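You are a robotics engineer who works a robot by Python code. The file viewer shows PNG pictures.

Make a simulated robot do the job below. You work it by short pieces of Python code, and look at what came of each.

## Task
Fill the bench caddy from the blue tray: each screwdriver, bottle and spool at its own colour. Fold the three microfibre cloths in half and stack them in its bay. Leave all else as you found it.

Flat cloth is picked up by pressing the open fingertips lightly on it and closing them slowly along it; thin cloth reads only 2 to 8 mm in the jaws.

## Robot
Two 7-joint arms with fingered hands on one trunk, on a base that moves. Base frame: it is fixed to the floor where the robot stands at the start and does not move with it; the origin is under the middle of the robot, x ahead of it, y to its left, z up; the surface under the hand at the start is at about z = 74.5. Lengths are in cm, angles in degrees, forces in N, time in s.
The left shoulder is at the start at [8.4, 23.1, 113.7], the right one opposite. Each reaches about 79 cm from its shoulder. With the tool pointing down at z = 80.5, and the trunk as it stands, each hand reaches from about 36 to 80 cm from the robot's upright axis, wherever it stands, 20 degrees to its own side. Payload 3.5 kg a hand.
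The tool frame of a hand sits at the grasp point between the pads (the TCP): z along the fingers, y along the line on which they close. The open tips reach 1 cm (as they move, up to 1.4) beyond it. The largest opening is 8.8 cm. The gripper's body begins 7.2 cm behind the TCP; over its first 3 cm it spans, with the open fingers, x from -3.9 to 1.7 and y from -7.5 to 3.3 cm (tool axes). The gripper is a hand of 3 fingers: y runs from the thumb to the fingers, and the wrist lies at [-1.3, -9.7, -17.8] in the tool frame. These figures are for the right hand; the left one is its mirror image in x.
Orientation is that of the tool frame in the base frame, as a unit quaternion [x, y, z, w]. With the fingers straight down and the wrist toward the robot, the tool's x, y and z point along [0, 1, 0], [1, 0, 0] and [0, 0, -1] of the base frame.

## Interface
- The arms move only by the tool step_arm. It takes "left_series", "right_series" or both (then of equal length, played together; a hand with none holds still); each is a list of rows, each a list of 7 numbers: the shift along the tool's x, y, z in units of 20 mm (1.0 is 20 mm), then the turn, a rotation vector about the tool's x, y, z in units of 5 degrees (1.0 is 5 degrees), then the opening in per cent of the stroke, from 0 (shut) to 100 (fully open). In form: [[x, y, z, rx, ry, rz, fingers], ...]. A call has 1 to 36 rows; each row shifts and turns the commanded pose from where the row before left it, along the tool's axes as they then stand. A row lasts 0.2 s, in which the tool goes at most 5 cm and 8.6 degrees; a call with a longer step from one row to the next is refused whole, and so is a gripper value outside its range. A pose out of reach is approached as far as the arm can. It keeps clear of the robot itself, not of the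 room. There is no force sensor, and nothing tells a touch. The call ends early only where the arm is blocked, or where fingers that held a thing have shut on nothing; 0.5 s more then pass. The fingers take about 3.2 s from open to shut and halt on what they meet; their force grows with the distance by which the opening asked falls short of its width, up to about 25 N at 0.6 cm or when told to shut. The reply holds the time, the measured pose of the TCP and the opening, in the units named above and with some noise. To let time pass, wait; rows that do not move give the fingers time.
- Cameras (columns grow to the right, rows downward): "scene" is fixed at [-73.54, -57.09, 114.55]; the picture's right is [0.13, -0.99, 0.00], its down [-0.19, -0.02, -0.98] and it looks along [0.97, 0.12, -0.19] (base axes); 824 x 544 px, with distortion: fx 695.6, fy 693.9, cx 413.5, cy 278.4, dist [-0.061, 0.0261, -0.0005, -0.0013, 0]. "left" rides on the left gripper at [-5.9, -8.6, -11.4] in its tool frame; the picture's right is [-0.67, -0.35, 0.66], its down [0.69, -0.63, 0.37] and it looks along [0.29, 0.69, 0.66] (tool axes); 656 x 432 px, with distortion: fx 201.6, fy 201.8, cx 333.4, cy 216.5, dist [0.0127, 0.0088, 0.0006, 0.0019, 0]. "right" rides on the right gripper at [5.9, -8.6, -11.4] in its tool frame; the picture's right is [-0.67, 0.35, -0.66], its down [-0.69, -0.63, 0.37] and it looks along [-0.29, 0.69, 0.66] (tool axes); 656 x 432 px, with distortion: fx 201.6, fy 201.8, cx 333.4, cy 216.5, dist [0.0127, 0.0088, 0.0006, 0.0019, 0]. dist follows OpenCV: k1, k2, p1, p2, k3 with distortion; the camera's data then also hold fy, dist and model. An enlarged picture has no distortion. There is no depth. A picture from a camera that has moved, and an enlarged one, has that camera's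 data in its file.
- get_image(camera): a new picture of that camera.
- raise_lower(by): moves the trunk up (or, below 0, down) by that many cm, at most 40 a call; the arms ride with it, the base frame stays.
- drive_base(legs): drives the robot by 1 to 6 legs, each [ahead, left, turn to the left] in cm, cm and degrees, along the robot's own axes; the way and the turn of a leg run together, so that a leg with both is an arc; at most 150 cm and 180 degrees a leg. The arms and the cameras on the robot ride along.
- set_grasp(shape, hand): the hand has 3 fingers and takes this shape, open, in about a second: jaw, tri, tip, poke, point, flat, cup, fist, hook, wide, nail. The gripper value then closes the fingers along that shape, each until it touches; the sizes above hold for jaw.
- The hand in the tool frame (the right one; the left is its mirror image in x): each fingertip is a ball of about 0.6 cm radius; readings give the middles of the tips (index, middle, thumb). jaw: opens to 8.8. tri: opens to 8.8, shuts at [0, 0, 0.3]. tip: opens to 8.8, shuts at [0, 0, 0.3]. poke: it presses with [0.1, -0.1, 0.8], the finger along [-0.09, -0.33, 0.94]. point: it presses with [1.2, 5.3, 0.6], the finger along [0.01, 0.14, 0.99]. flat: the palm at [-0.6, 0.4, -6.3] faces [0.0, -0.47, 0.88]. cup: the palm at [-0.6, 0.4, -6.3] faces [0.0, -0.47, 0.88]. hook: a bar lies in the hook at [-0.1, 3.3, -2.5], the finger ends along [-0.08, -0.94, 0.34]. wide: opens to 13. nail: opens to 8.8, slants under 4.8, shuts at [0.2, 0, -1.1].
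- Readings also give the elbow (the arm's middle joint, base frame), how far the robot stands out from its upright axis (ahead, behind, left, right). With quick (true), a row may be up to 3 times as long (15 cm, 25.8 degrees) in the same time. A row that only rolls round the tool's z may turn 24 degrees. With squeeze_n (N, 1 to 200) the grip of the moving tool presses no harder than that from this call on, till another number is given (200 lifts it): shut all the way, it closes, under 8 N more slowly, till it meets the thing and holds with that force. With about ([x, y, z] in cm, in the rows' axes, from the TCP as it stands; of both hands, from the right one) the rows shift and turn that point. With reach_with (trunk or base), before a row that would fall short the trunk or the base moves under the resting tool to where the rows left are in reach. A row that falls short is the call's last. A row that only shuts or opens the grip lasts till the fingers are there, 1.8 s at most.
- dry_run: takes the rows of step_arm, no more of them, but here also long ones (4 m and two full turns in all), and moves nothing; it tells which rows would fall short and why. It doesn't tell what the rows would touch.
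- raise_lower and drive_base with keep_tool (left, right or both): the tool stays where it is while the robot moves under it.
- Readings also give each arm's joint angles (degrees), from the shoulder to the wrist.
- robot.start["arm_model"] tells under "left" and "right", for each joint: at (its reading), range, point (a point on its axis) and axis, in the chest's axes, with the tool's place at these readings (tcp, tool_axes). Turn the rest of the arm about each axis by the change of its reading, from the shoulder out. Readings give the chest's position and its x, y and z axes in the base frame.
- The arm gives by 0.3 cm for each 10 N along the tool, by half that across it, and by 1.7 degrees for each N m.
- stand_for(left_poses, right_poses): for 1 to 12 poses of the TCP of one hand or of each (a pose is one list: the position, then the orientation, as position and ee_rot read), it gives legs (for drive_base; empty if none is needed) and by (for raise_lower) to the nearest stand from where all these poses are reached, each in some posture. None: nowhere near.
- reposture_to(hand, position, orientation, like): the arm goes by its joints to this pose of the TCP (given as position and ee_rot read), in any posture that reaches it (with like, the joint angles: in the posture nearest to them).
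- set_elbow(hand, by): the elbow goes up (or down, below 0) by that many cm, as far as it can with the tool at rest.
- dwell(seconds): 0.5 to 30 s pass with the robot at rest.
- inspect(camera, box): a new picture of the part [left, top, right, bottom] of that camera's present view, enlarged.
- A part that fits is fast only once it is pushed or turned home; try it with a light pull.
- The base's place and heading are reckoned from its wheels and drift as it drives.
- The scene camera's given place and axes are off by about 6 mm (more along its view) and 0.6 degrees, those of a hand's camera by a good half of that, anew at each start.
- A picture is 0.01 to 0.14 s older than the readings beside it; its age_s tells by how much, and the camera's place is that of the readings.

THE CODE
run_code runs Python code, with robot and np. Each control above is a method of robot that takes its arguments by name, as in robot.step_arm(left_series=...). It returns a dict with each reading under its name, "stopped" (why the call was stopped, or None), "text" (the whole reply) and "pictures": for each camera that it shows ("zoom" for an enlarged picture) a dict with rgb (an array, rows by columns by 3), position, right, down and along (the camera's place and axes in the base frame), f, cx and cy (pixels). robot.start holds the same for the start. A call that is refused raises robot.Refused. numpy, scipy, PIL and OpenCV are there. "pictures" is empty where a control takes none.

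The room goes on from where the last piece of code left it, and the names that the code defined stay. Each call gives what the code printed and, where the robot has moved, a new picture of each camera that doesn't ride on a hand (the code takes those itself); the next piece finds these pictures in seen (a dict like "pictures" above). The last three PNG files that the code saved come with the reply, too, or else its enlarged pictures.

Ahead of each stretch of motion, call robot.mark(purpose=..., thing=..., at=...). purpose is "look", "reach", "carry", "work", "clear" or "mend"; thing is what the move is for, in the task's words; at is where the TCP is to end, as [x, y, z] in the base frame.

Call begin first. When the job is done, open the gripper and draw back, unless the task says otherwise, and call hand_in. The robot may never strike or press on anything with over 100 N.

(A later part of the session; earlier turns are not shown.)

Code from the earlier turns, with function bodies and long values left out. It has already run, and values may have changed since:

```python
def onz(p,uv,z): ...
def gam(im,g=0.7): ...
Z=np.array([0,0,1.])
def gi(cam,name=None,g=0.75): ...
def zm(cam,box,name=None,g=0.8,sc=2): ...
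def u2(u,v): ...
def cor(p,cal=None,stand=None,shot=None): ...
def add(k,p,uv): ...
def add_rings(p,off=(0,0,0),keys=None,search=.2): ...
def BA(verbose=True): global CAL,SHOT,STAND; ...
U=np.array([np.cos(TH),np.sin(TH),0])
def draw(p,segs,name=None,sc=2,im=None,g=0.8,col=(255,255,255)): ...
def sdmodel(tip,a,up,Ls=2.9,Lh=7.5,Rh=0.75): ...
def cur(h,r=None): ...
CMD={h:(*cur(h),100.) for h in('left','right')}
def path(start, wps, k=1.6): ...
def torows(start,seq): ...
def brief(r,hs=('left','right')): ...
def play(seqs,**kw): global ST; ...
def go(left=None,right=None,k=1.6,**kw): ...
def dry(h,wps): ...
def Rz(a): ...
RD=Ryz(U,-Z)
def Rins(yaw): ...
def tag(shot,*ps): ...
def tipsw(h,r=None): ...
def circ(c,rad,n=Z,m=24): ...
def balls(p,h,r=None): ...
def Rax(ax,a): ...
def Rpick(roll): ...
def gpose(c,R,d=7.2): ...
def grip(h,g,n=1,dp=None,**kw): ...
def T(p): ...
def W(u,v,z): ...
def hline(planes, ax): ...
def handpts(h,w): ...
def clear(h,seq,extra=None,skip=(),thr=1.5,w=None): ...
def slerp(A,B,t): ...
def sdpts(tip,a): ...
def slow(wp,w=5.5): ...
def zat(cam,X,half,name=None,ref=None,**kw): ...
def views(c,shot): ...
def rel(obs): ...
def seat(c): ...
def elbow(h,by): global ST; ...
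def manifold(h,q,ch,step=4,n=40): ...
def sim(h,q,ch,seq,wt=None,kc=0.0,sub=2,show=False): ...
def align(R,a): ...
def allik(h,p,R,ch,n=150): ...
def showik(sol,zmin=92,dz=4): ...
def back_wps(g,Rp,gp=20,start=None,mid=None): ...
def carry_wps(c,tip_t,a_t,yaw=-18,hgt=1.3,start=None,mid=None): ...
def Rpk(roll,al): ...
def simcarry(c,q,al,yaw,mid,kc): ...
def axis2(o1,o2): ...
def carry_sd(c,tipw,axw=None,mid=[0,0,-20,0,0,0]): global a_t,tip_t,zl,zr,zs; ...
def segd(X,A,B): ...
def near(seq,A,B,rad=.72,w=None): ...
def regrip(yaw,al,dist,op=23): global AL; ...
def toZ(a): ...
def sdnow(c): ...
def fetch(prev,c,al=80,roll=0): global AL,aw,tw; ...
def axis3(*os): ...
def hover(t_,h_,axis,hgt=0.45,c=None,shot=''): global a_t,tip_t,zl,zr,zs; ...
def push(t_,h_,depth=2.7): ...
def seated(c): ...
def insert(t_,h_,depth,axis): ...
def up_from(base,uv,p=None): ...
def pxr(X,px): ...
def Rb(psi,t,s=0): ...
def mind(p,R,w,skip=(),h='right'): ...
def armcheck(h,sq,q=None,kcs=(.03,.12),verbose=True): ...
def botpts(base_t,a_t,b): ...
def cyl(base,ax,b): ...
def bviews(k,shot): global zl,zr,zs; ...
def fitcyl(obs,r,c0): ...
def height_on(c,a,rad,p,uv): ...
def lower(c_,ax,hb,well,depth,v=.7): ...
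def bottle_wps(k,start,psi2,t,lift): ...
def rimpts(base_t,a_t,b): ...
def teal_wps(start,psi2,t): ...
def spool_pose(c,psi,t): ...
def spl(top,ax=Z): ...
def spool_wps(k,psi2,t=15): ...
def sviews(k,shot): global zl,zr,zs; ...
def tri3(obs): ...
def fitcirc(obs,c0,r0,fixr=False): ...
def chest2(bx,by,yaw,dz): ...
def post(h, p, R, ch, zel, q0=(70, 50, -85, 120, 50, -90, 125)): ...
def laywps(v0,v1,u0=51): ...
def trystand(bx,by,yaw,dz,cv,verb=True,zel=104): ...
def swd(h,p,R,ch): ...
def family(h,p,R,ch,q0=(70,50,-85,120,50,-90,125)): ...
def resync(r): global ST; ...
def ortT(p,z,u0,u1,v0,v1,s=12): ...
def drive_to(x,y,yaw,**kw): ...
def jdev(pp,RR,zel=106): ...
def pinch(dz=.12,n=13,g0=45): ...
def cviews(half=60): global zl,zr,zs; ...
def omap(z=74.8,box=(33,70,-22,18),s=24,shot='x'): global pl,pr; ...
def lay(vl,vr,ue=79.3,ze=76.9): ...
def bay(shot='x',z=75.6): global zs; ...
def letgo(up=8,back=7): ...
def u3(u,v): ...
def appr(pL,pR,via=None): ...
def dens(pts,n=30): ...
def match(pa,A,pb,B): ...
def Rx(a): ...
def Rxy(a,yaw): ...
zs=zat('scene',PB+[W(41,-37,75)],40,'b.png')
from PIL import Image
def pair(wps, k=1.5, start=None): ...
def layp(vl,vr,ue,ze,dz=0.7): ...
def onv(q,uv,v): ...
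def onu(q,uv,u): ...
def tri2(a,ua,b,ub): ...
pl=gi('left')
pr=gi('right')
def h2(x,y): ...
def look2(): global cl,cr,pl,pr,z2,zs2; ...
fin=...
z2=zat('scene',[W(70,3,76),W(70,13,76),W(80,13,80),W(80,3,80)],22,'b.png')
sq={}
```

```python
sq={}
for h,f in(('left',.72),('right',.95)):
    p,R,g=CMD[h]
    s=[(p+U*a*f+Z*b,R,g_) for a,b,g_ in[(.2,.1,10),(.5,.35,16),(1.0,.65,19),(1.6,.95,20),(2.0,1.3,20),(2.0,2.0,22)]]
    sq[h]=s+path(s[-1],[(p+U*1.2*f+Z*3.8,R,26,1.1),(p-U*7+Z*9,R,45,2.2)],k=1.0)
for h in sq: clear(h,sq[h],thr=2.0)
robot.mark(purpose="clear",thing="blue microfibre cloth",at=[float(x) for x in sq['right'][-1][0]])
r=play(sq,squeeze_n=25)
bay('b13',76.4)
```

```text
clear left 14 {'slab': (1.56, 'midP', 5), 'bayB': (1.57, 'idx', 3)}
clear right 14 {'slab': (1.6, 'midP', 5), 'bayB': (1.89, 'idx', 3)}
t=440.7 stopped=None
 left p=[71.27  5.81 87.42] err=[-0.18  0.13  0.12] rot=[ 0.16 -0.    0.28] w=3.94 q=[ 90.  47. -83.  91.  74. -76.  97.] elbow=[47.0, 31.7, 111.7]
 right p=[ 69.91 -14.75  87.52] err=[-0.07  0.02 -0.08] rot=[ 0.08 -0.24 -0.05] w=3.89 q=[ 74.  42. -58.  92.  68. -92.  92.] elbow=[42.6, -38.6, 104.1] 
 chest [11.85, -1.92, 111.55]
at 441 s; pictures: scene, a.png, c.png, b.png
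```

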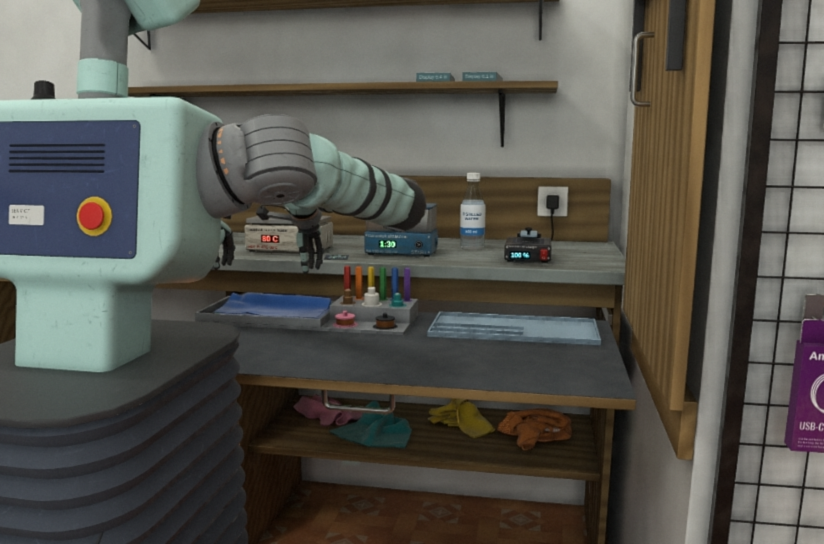

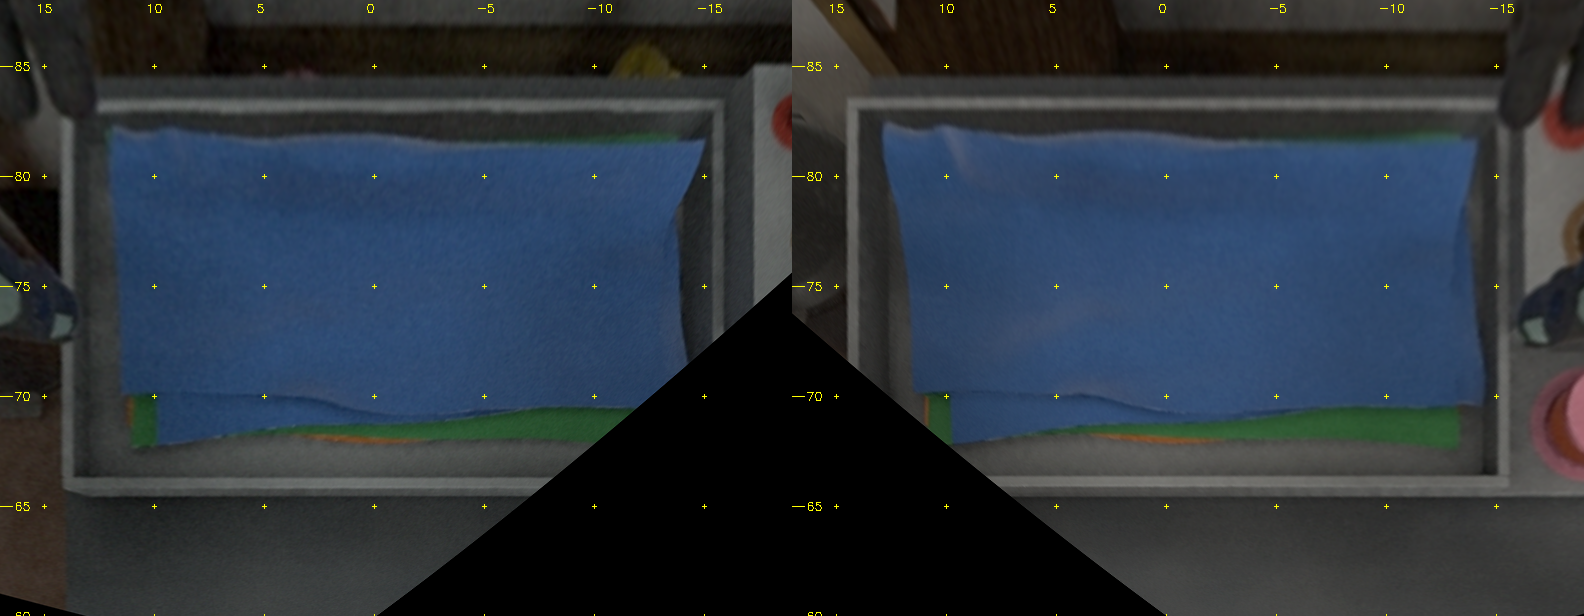

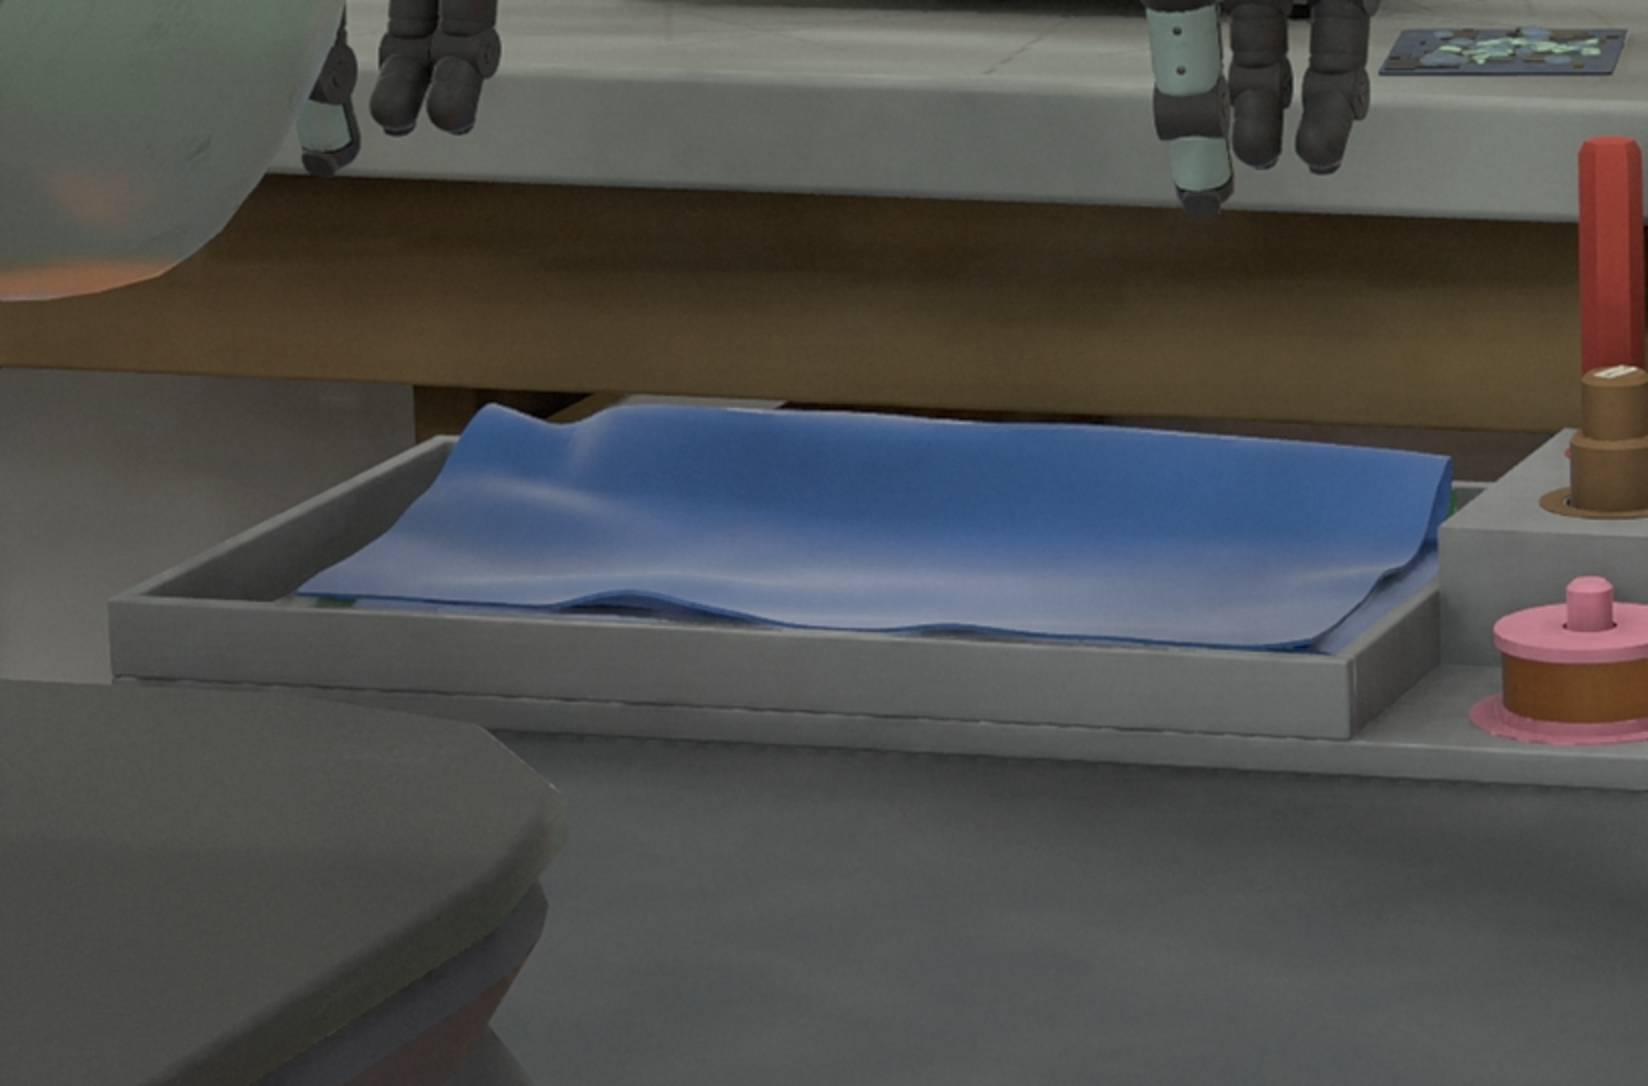

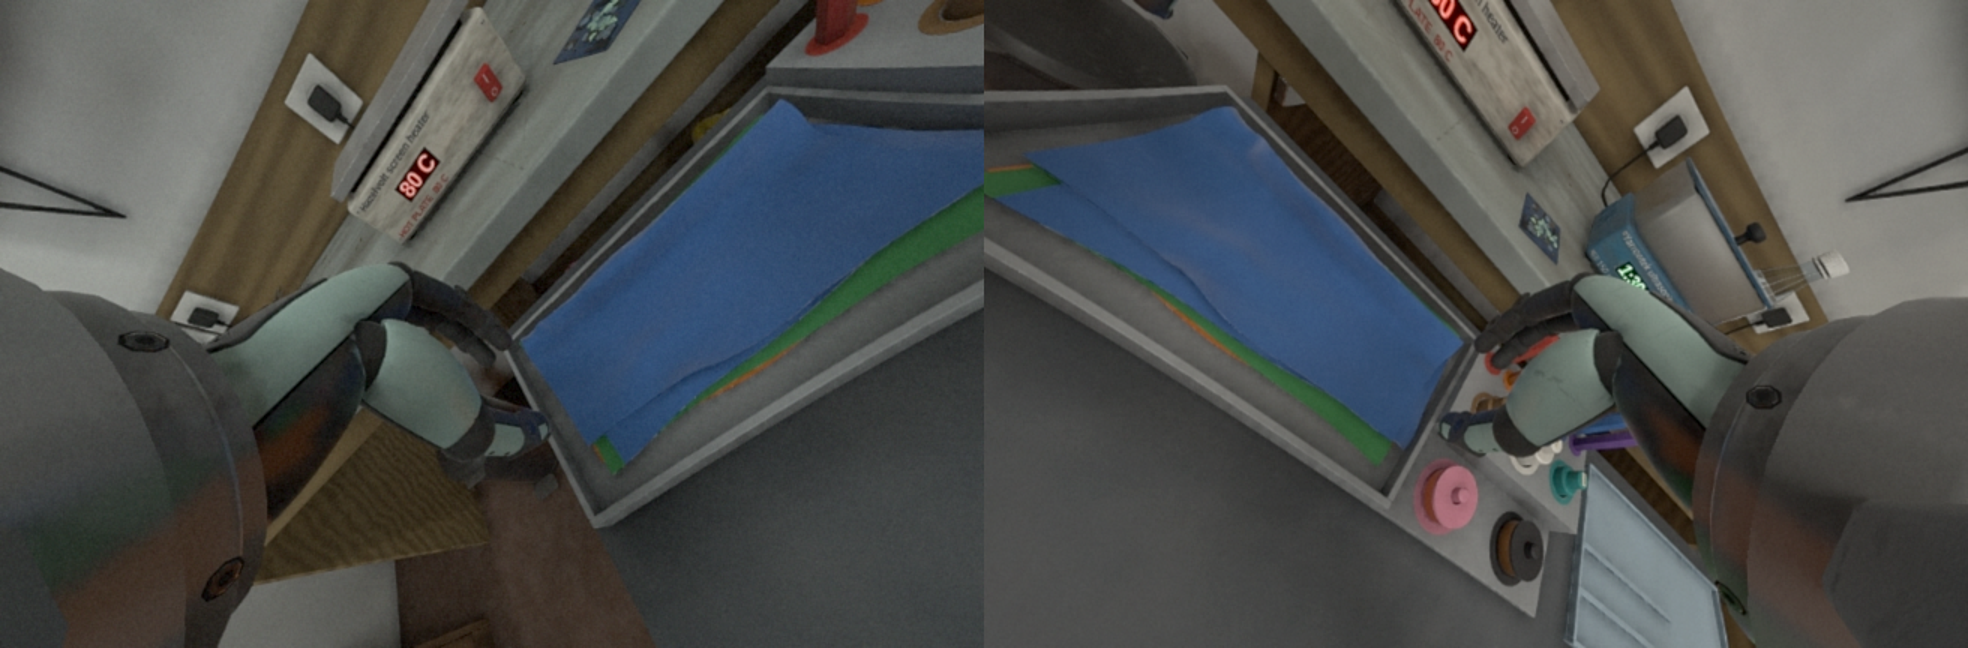

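```python
cl,cr=cor(pl),cor(pr);zs2=cor(zs)
print('fold R',tri2(cl,h2(780,100),cr,h2(1462-984,345)),tri2(zs2,u2(1450,457),cl,h2(780,100)))
print('fold L',tri2(cl,h2(523,345),cr,h2(1232-984,107)),tri2(zs2,u2(490,404),cr,h2(1232-984,107)))
print('top-left',tri2(cl,h2(588,444),cr,h2(1028-984,160)),'low-left',T(onz(cl,h2(625,463),75.95)))
z6=zm('right',[230,190,370,320],'a.png')
z7=zat('scene',[W(66,-35,75),W(66,-12,75),W(83,-12,88),W(83,-35,88)],50,'b.png')
z8=zat('scene',[W(74,-16,75),W(74,-8,75),W(82,-8,80),W(82,-16,80)],20,'c.png')
```

```text
fold R (array([ 80.01, -13.54,  78.03]), np.float64(0.2337778478491616)) (array([ 79.69, -13.15,  78.55]), np.float64(0.06201201115814767))
fold L (array([80.25, 11.23, 78.24]), np.float64(0.587166509613162)) (array([80.4 , 11.28, 78.52]), np.float64(0.2838707216306089))
top-left (array([70.41, 11.68, 75.67]), np.float64(0.07483776088197115)) low-left [67.94  9.98 75.95]
at 441 s; pictures: a.png, b.png, c.png
```

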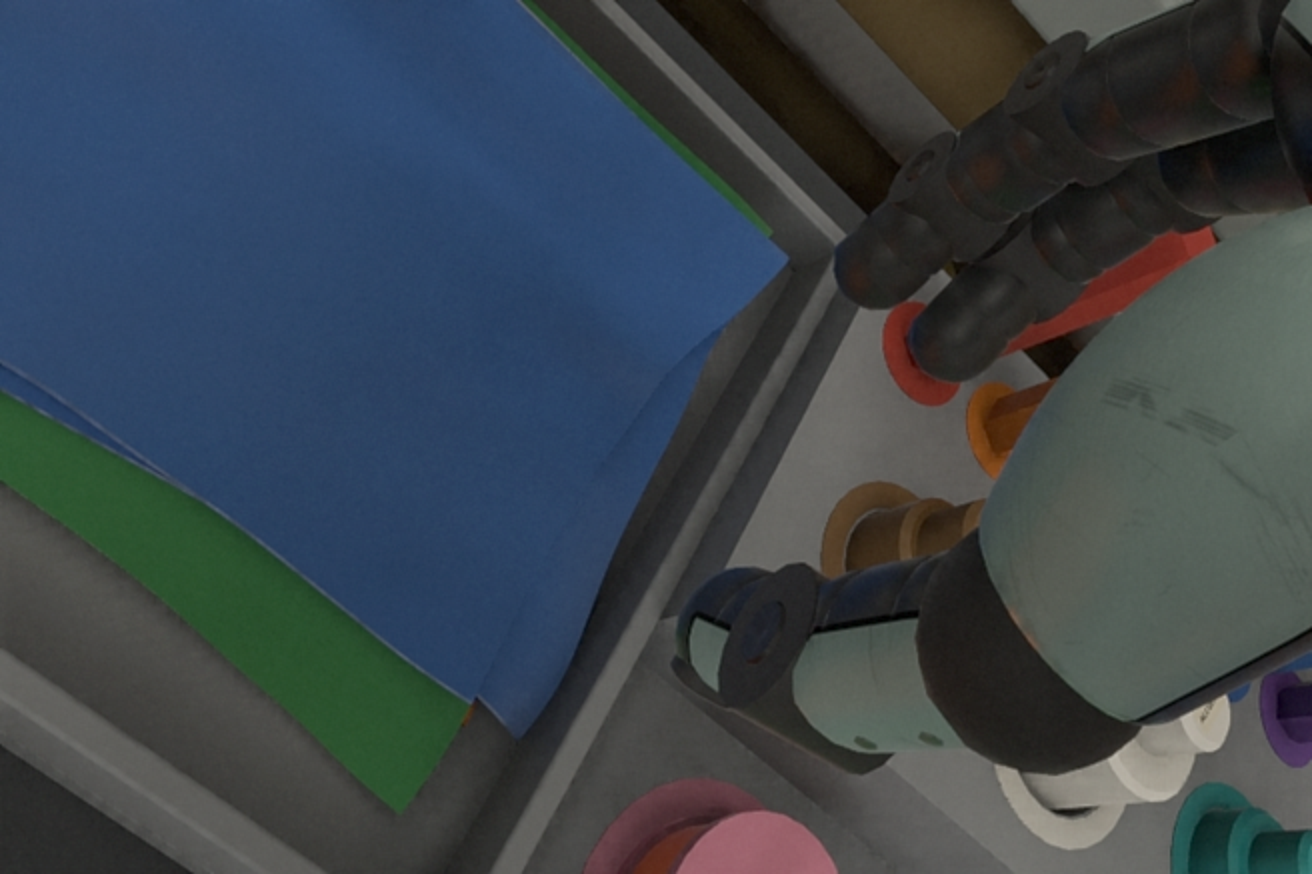

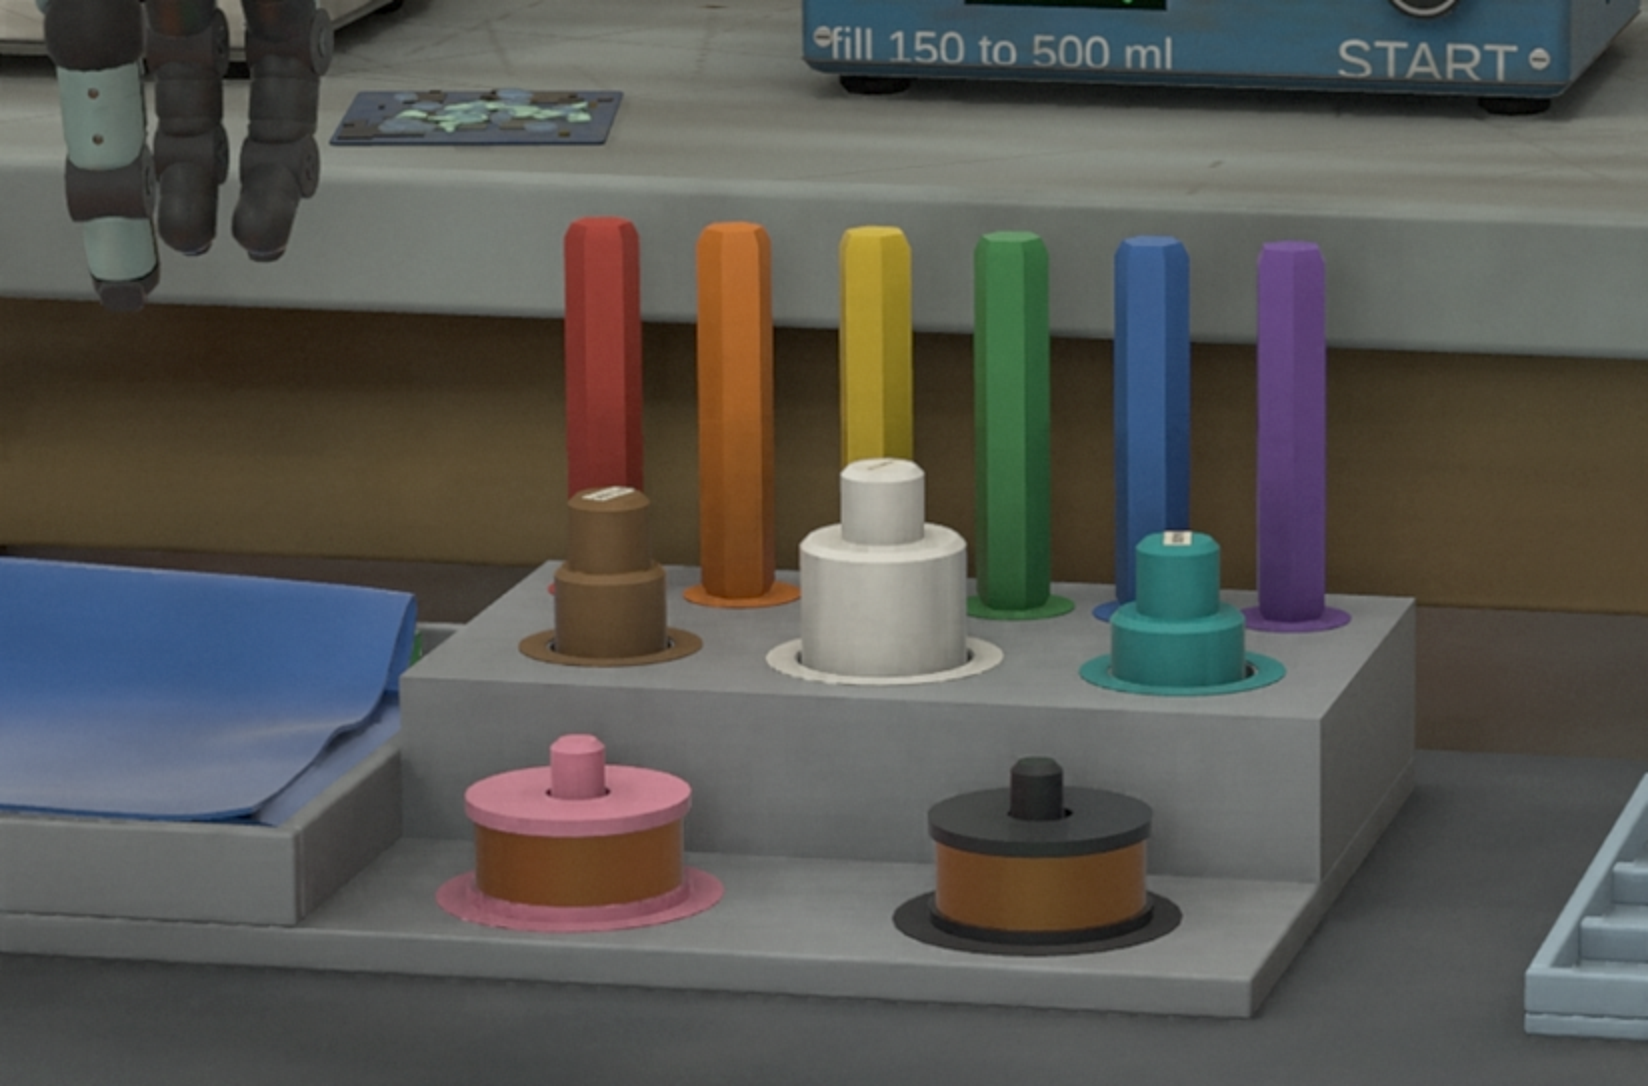

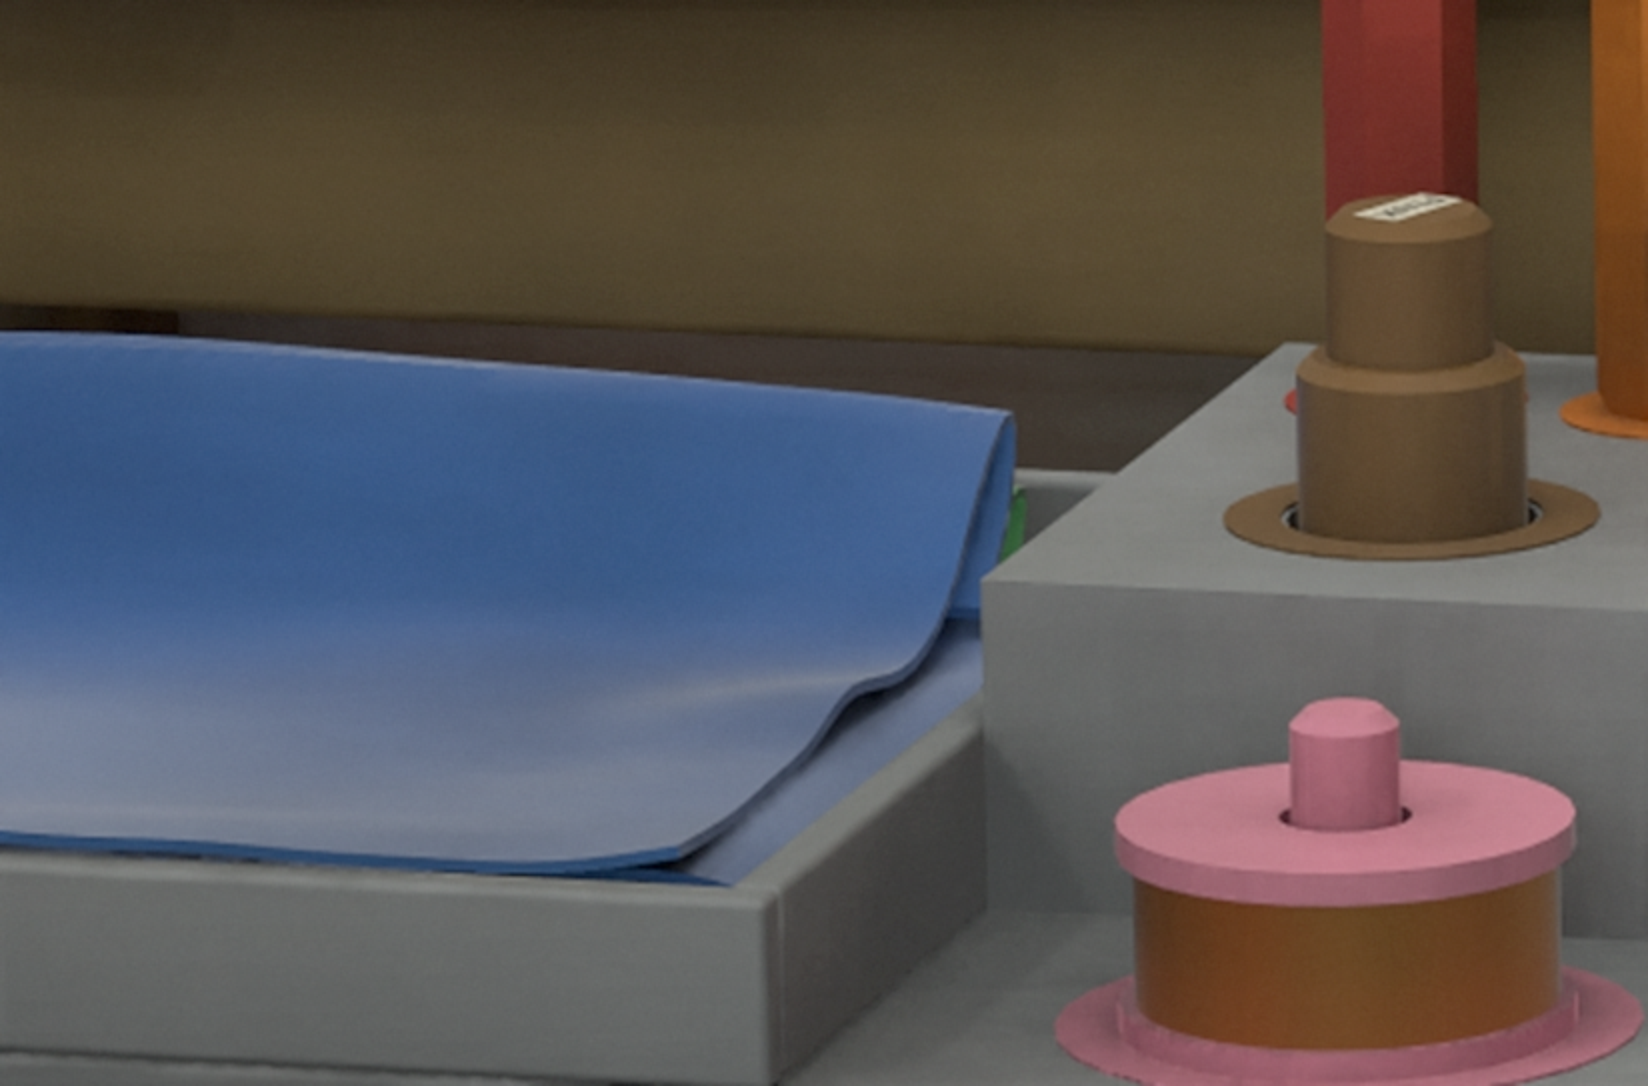

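```python
sq={'left':path(CMD['left'],[(W(56,12,92),RD,100,2.0)]),'right':path(CMD['right'],[(W(55,-15,92),RD,100,2.0)])}
for h in sq: clear(h,sq[h],thr=2.5)
d=robot.dry_run(left_series=torows(CMD['left'],sq['left']),right_series=torows(CMD['right'],sq['right']));print(d['text'])
if d['text'].startswith('every row is in reach'):
    robot.mark(purpose="clear",thing="bench caddy",at=[float(x) for x in W(55,-15,92)])
    r=play(sq)
    s1=gi('scene')['rgb'];s0=robot.start['pictures']['scene']['rgb']
    Image.fromarray(np.vstack([s0[60:500,130:700],s1[60:500,130:700]])).resize((1140,1760),Image.BICUBIC).save('a.png')
    pl=gi('left');pr=gi('right')
    Image.fromarray(np.hstack([gam(pl['rgb'],.75),gam(pr['rgb'],.75)])).resize((1968,648),Image.BICUBIC).save('b.png')
    zz=zm('scene',[180,215,640,400],'c.png')
```

```text
clear left 12 {}
clear right 12 {}
every row is in reach
left fingertips at the last pose, as now bent (base frame): [[58.9, 8.7, 91.7], [58.9, 10.1, 91.7], [53.8, 9.5, 91.8]]
right fingertips at the last pose, as now bent (base frame): [[56.6, -17.2, 91.6], [56.7, -18.6, 91.6], [51.5, -17.4, 91.7]]
t=443.3 stopped=None
 left p=[56.37  9.39 92.08] err=[-0.13  0.05  0.08] rot=[ 0.16 -0.    0.28] w=8.81 q=[ 95.  65. -85. 131.  79. -92. 123.] elbow=[42.9, 38.8, 116.7]
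 right p=[ 54.12 -17.59  91.9 ] err=[-0.11 -0.01 -0.1 ] rot=[ 0.07 -0.41 -0.05] w=8.76 q=[  72.   60.  -58.  133.   83. -112.  121.] elbow=[38.0, -46.4, 107.5] 
 chest [11.76, -1.92, 111.5]
at 443 s; pictures: scene, a.png, b.png, c.png
```

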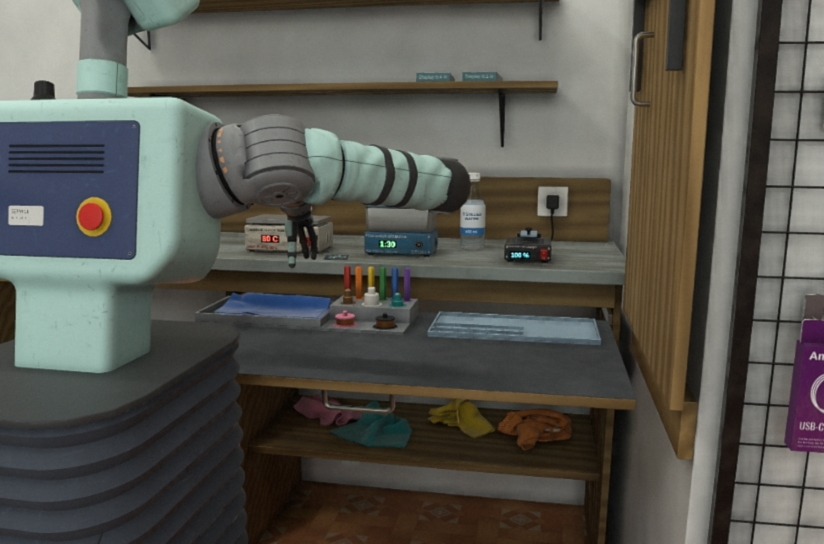

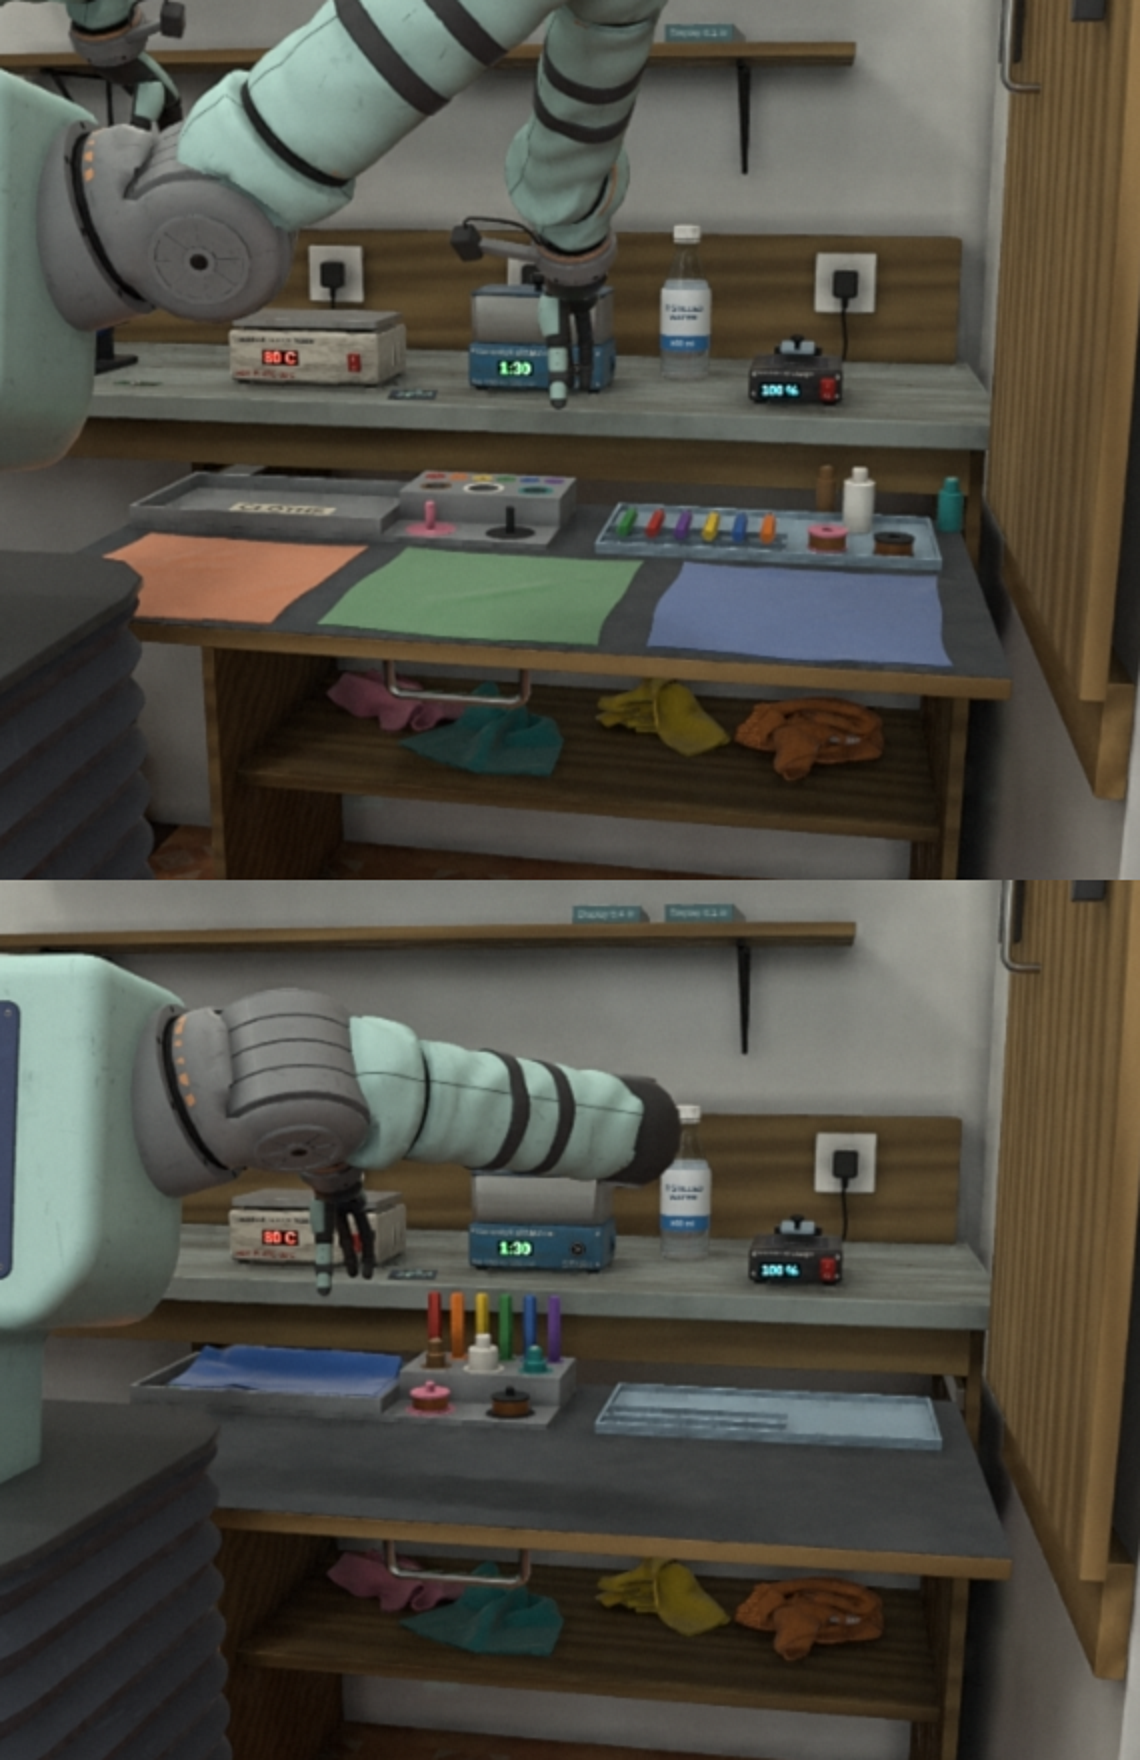

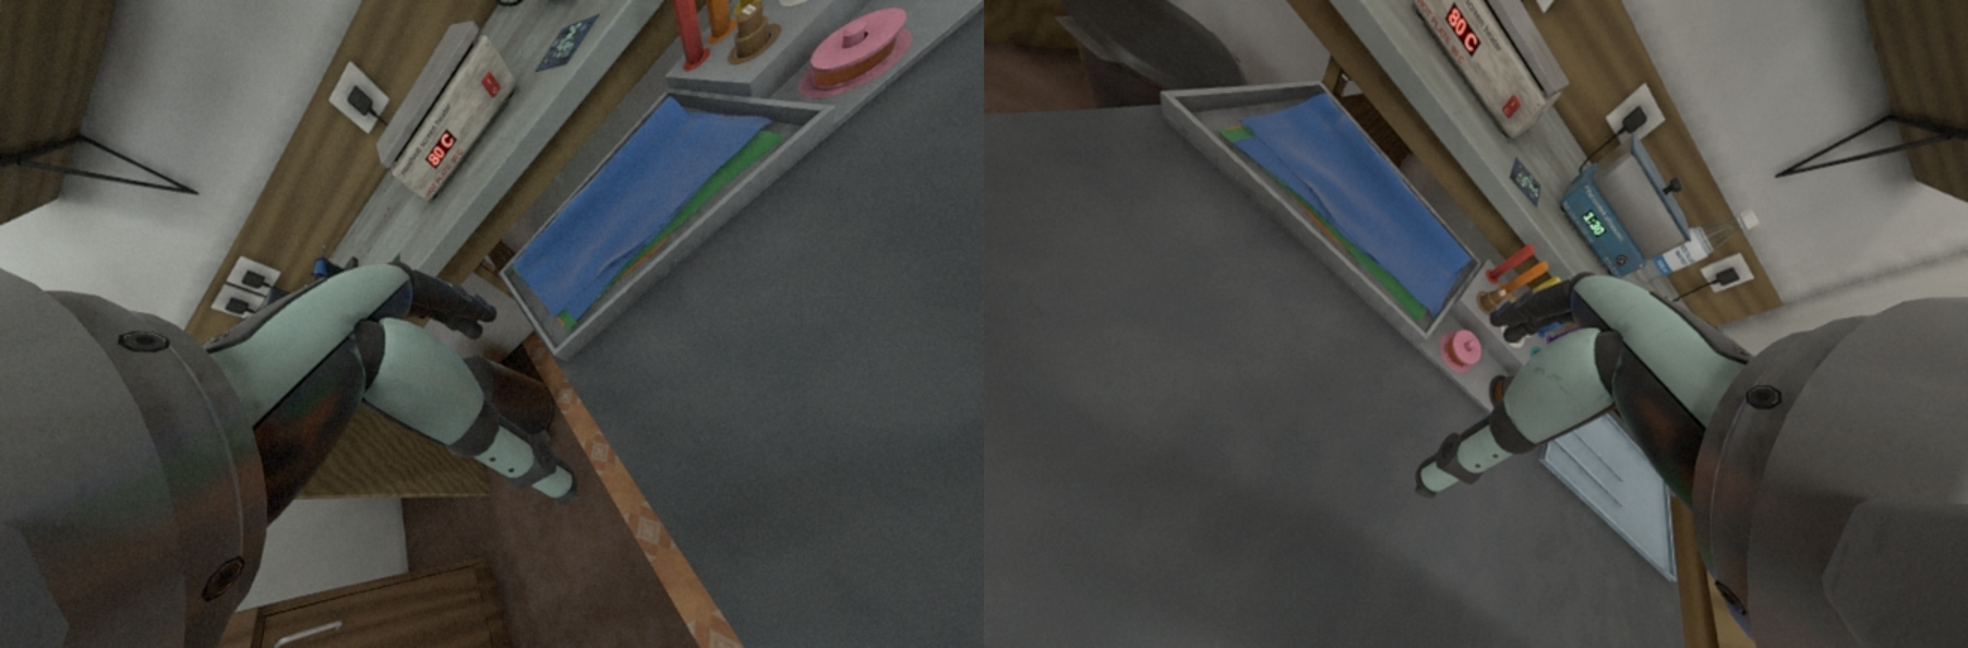

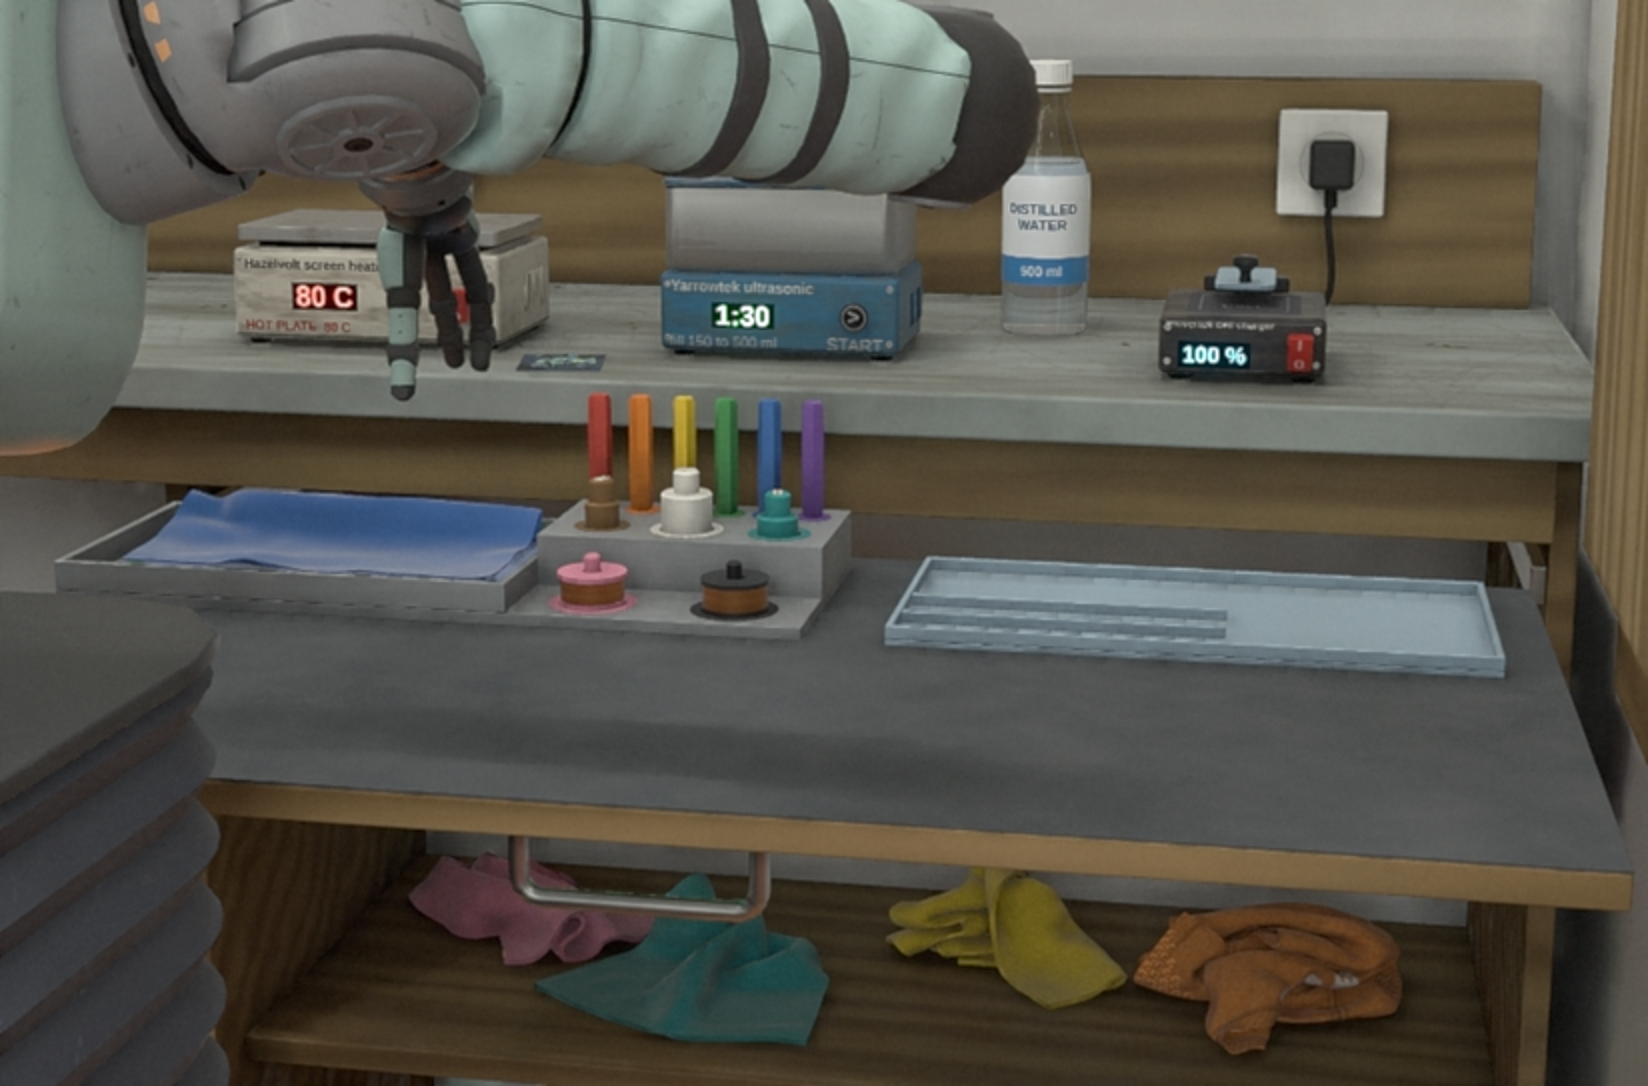

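Request:
hand_in()

```text
Handed in.
```

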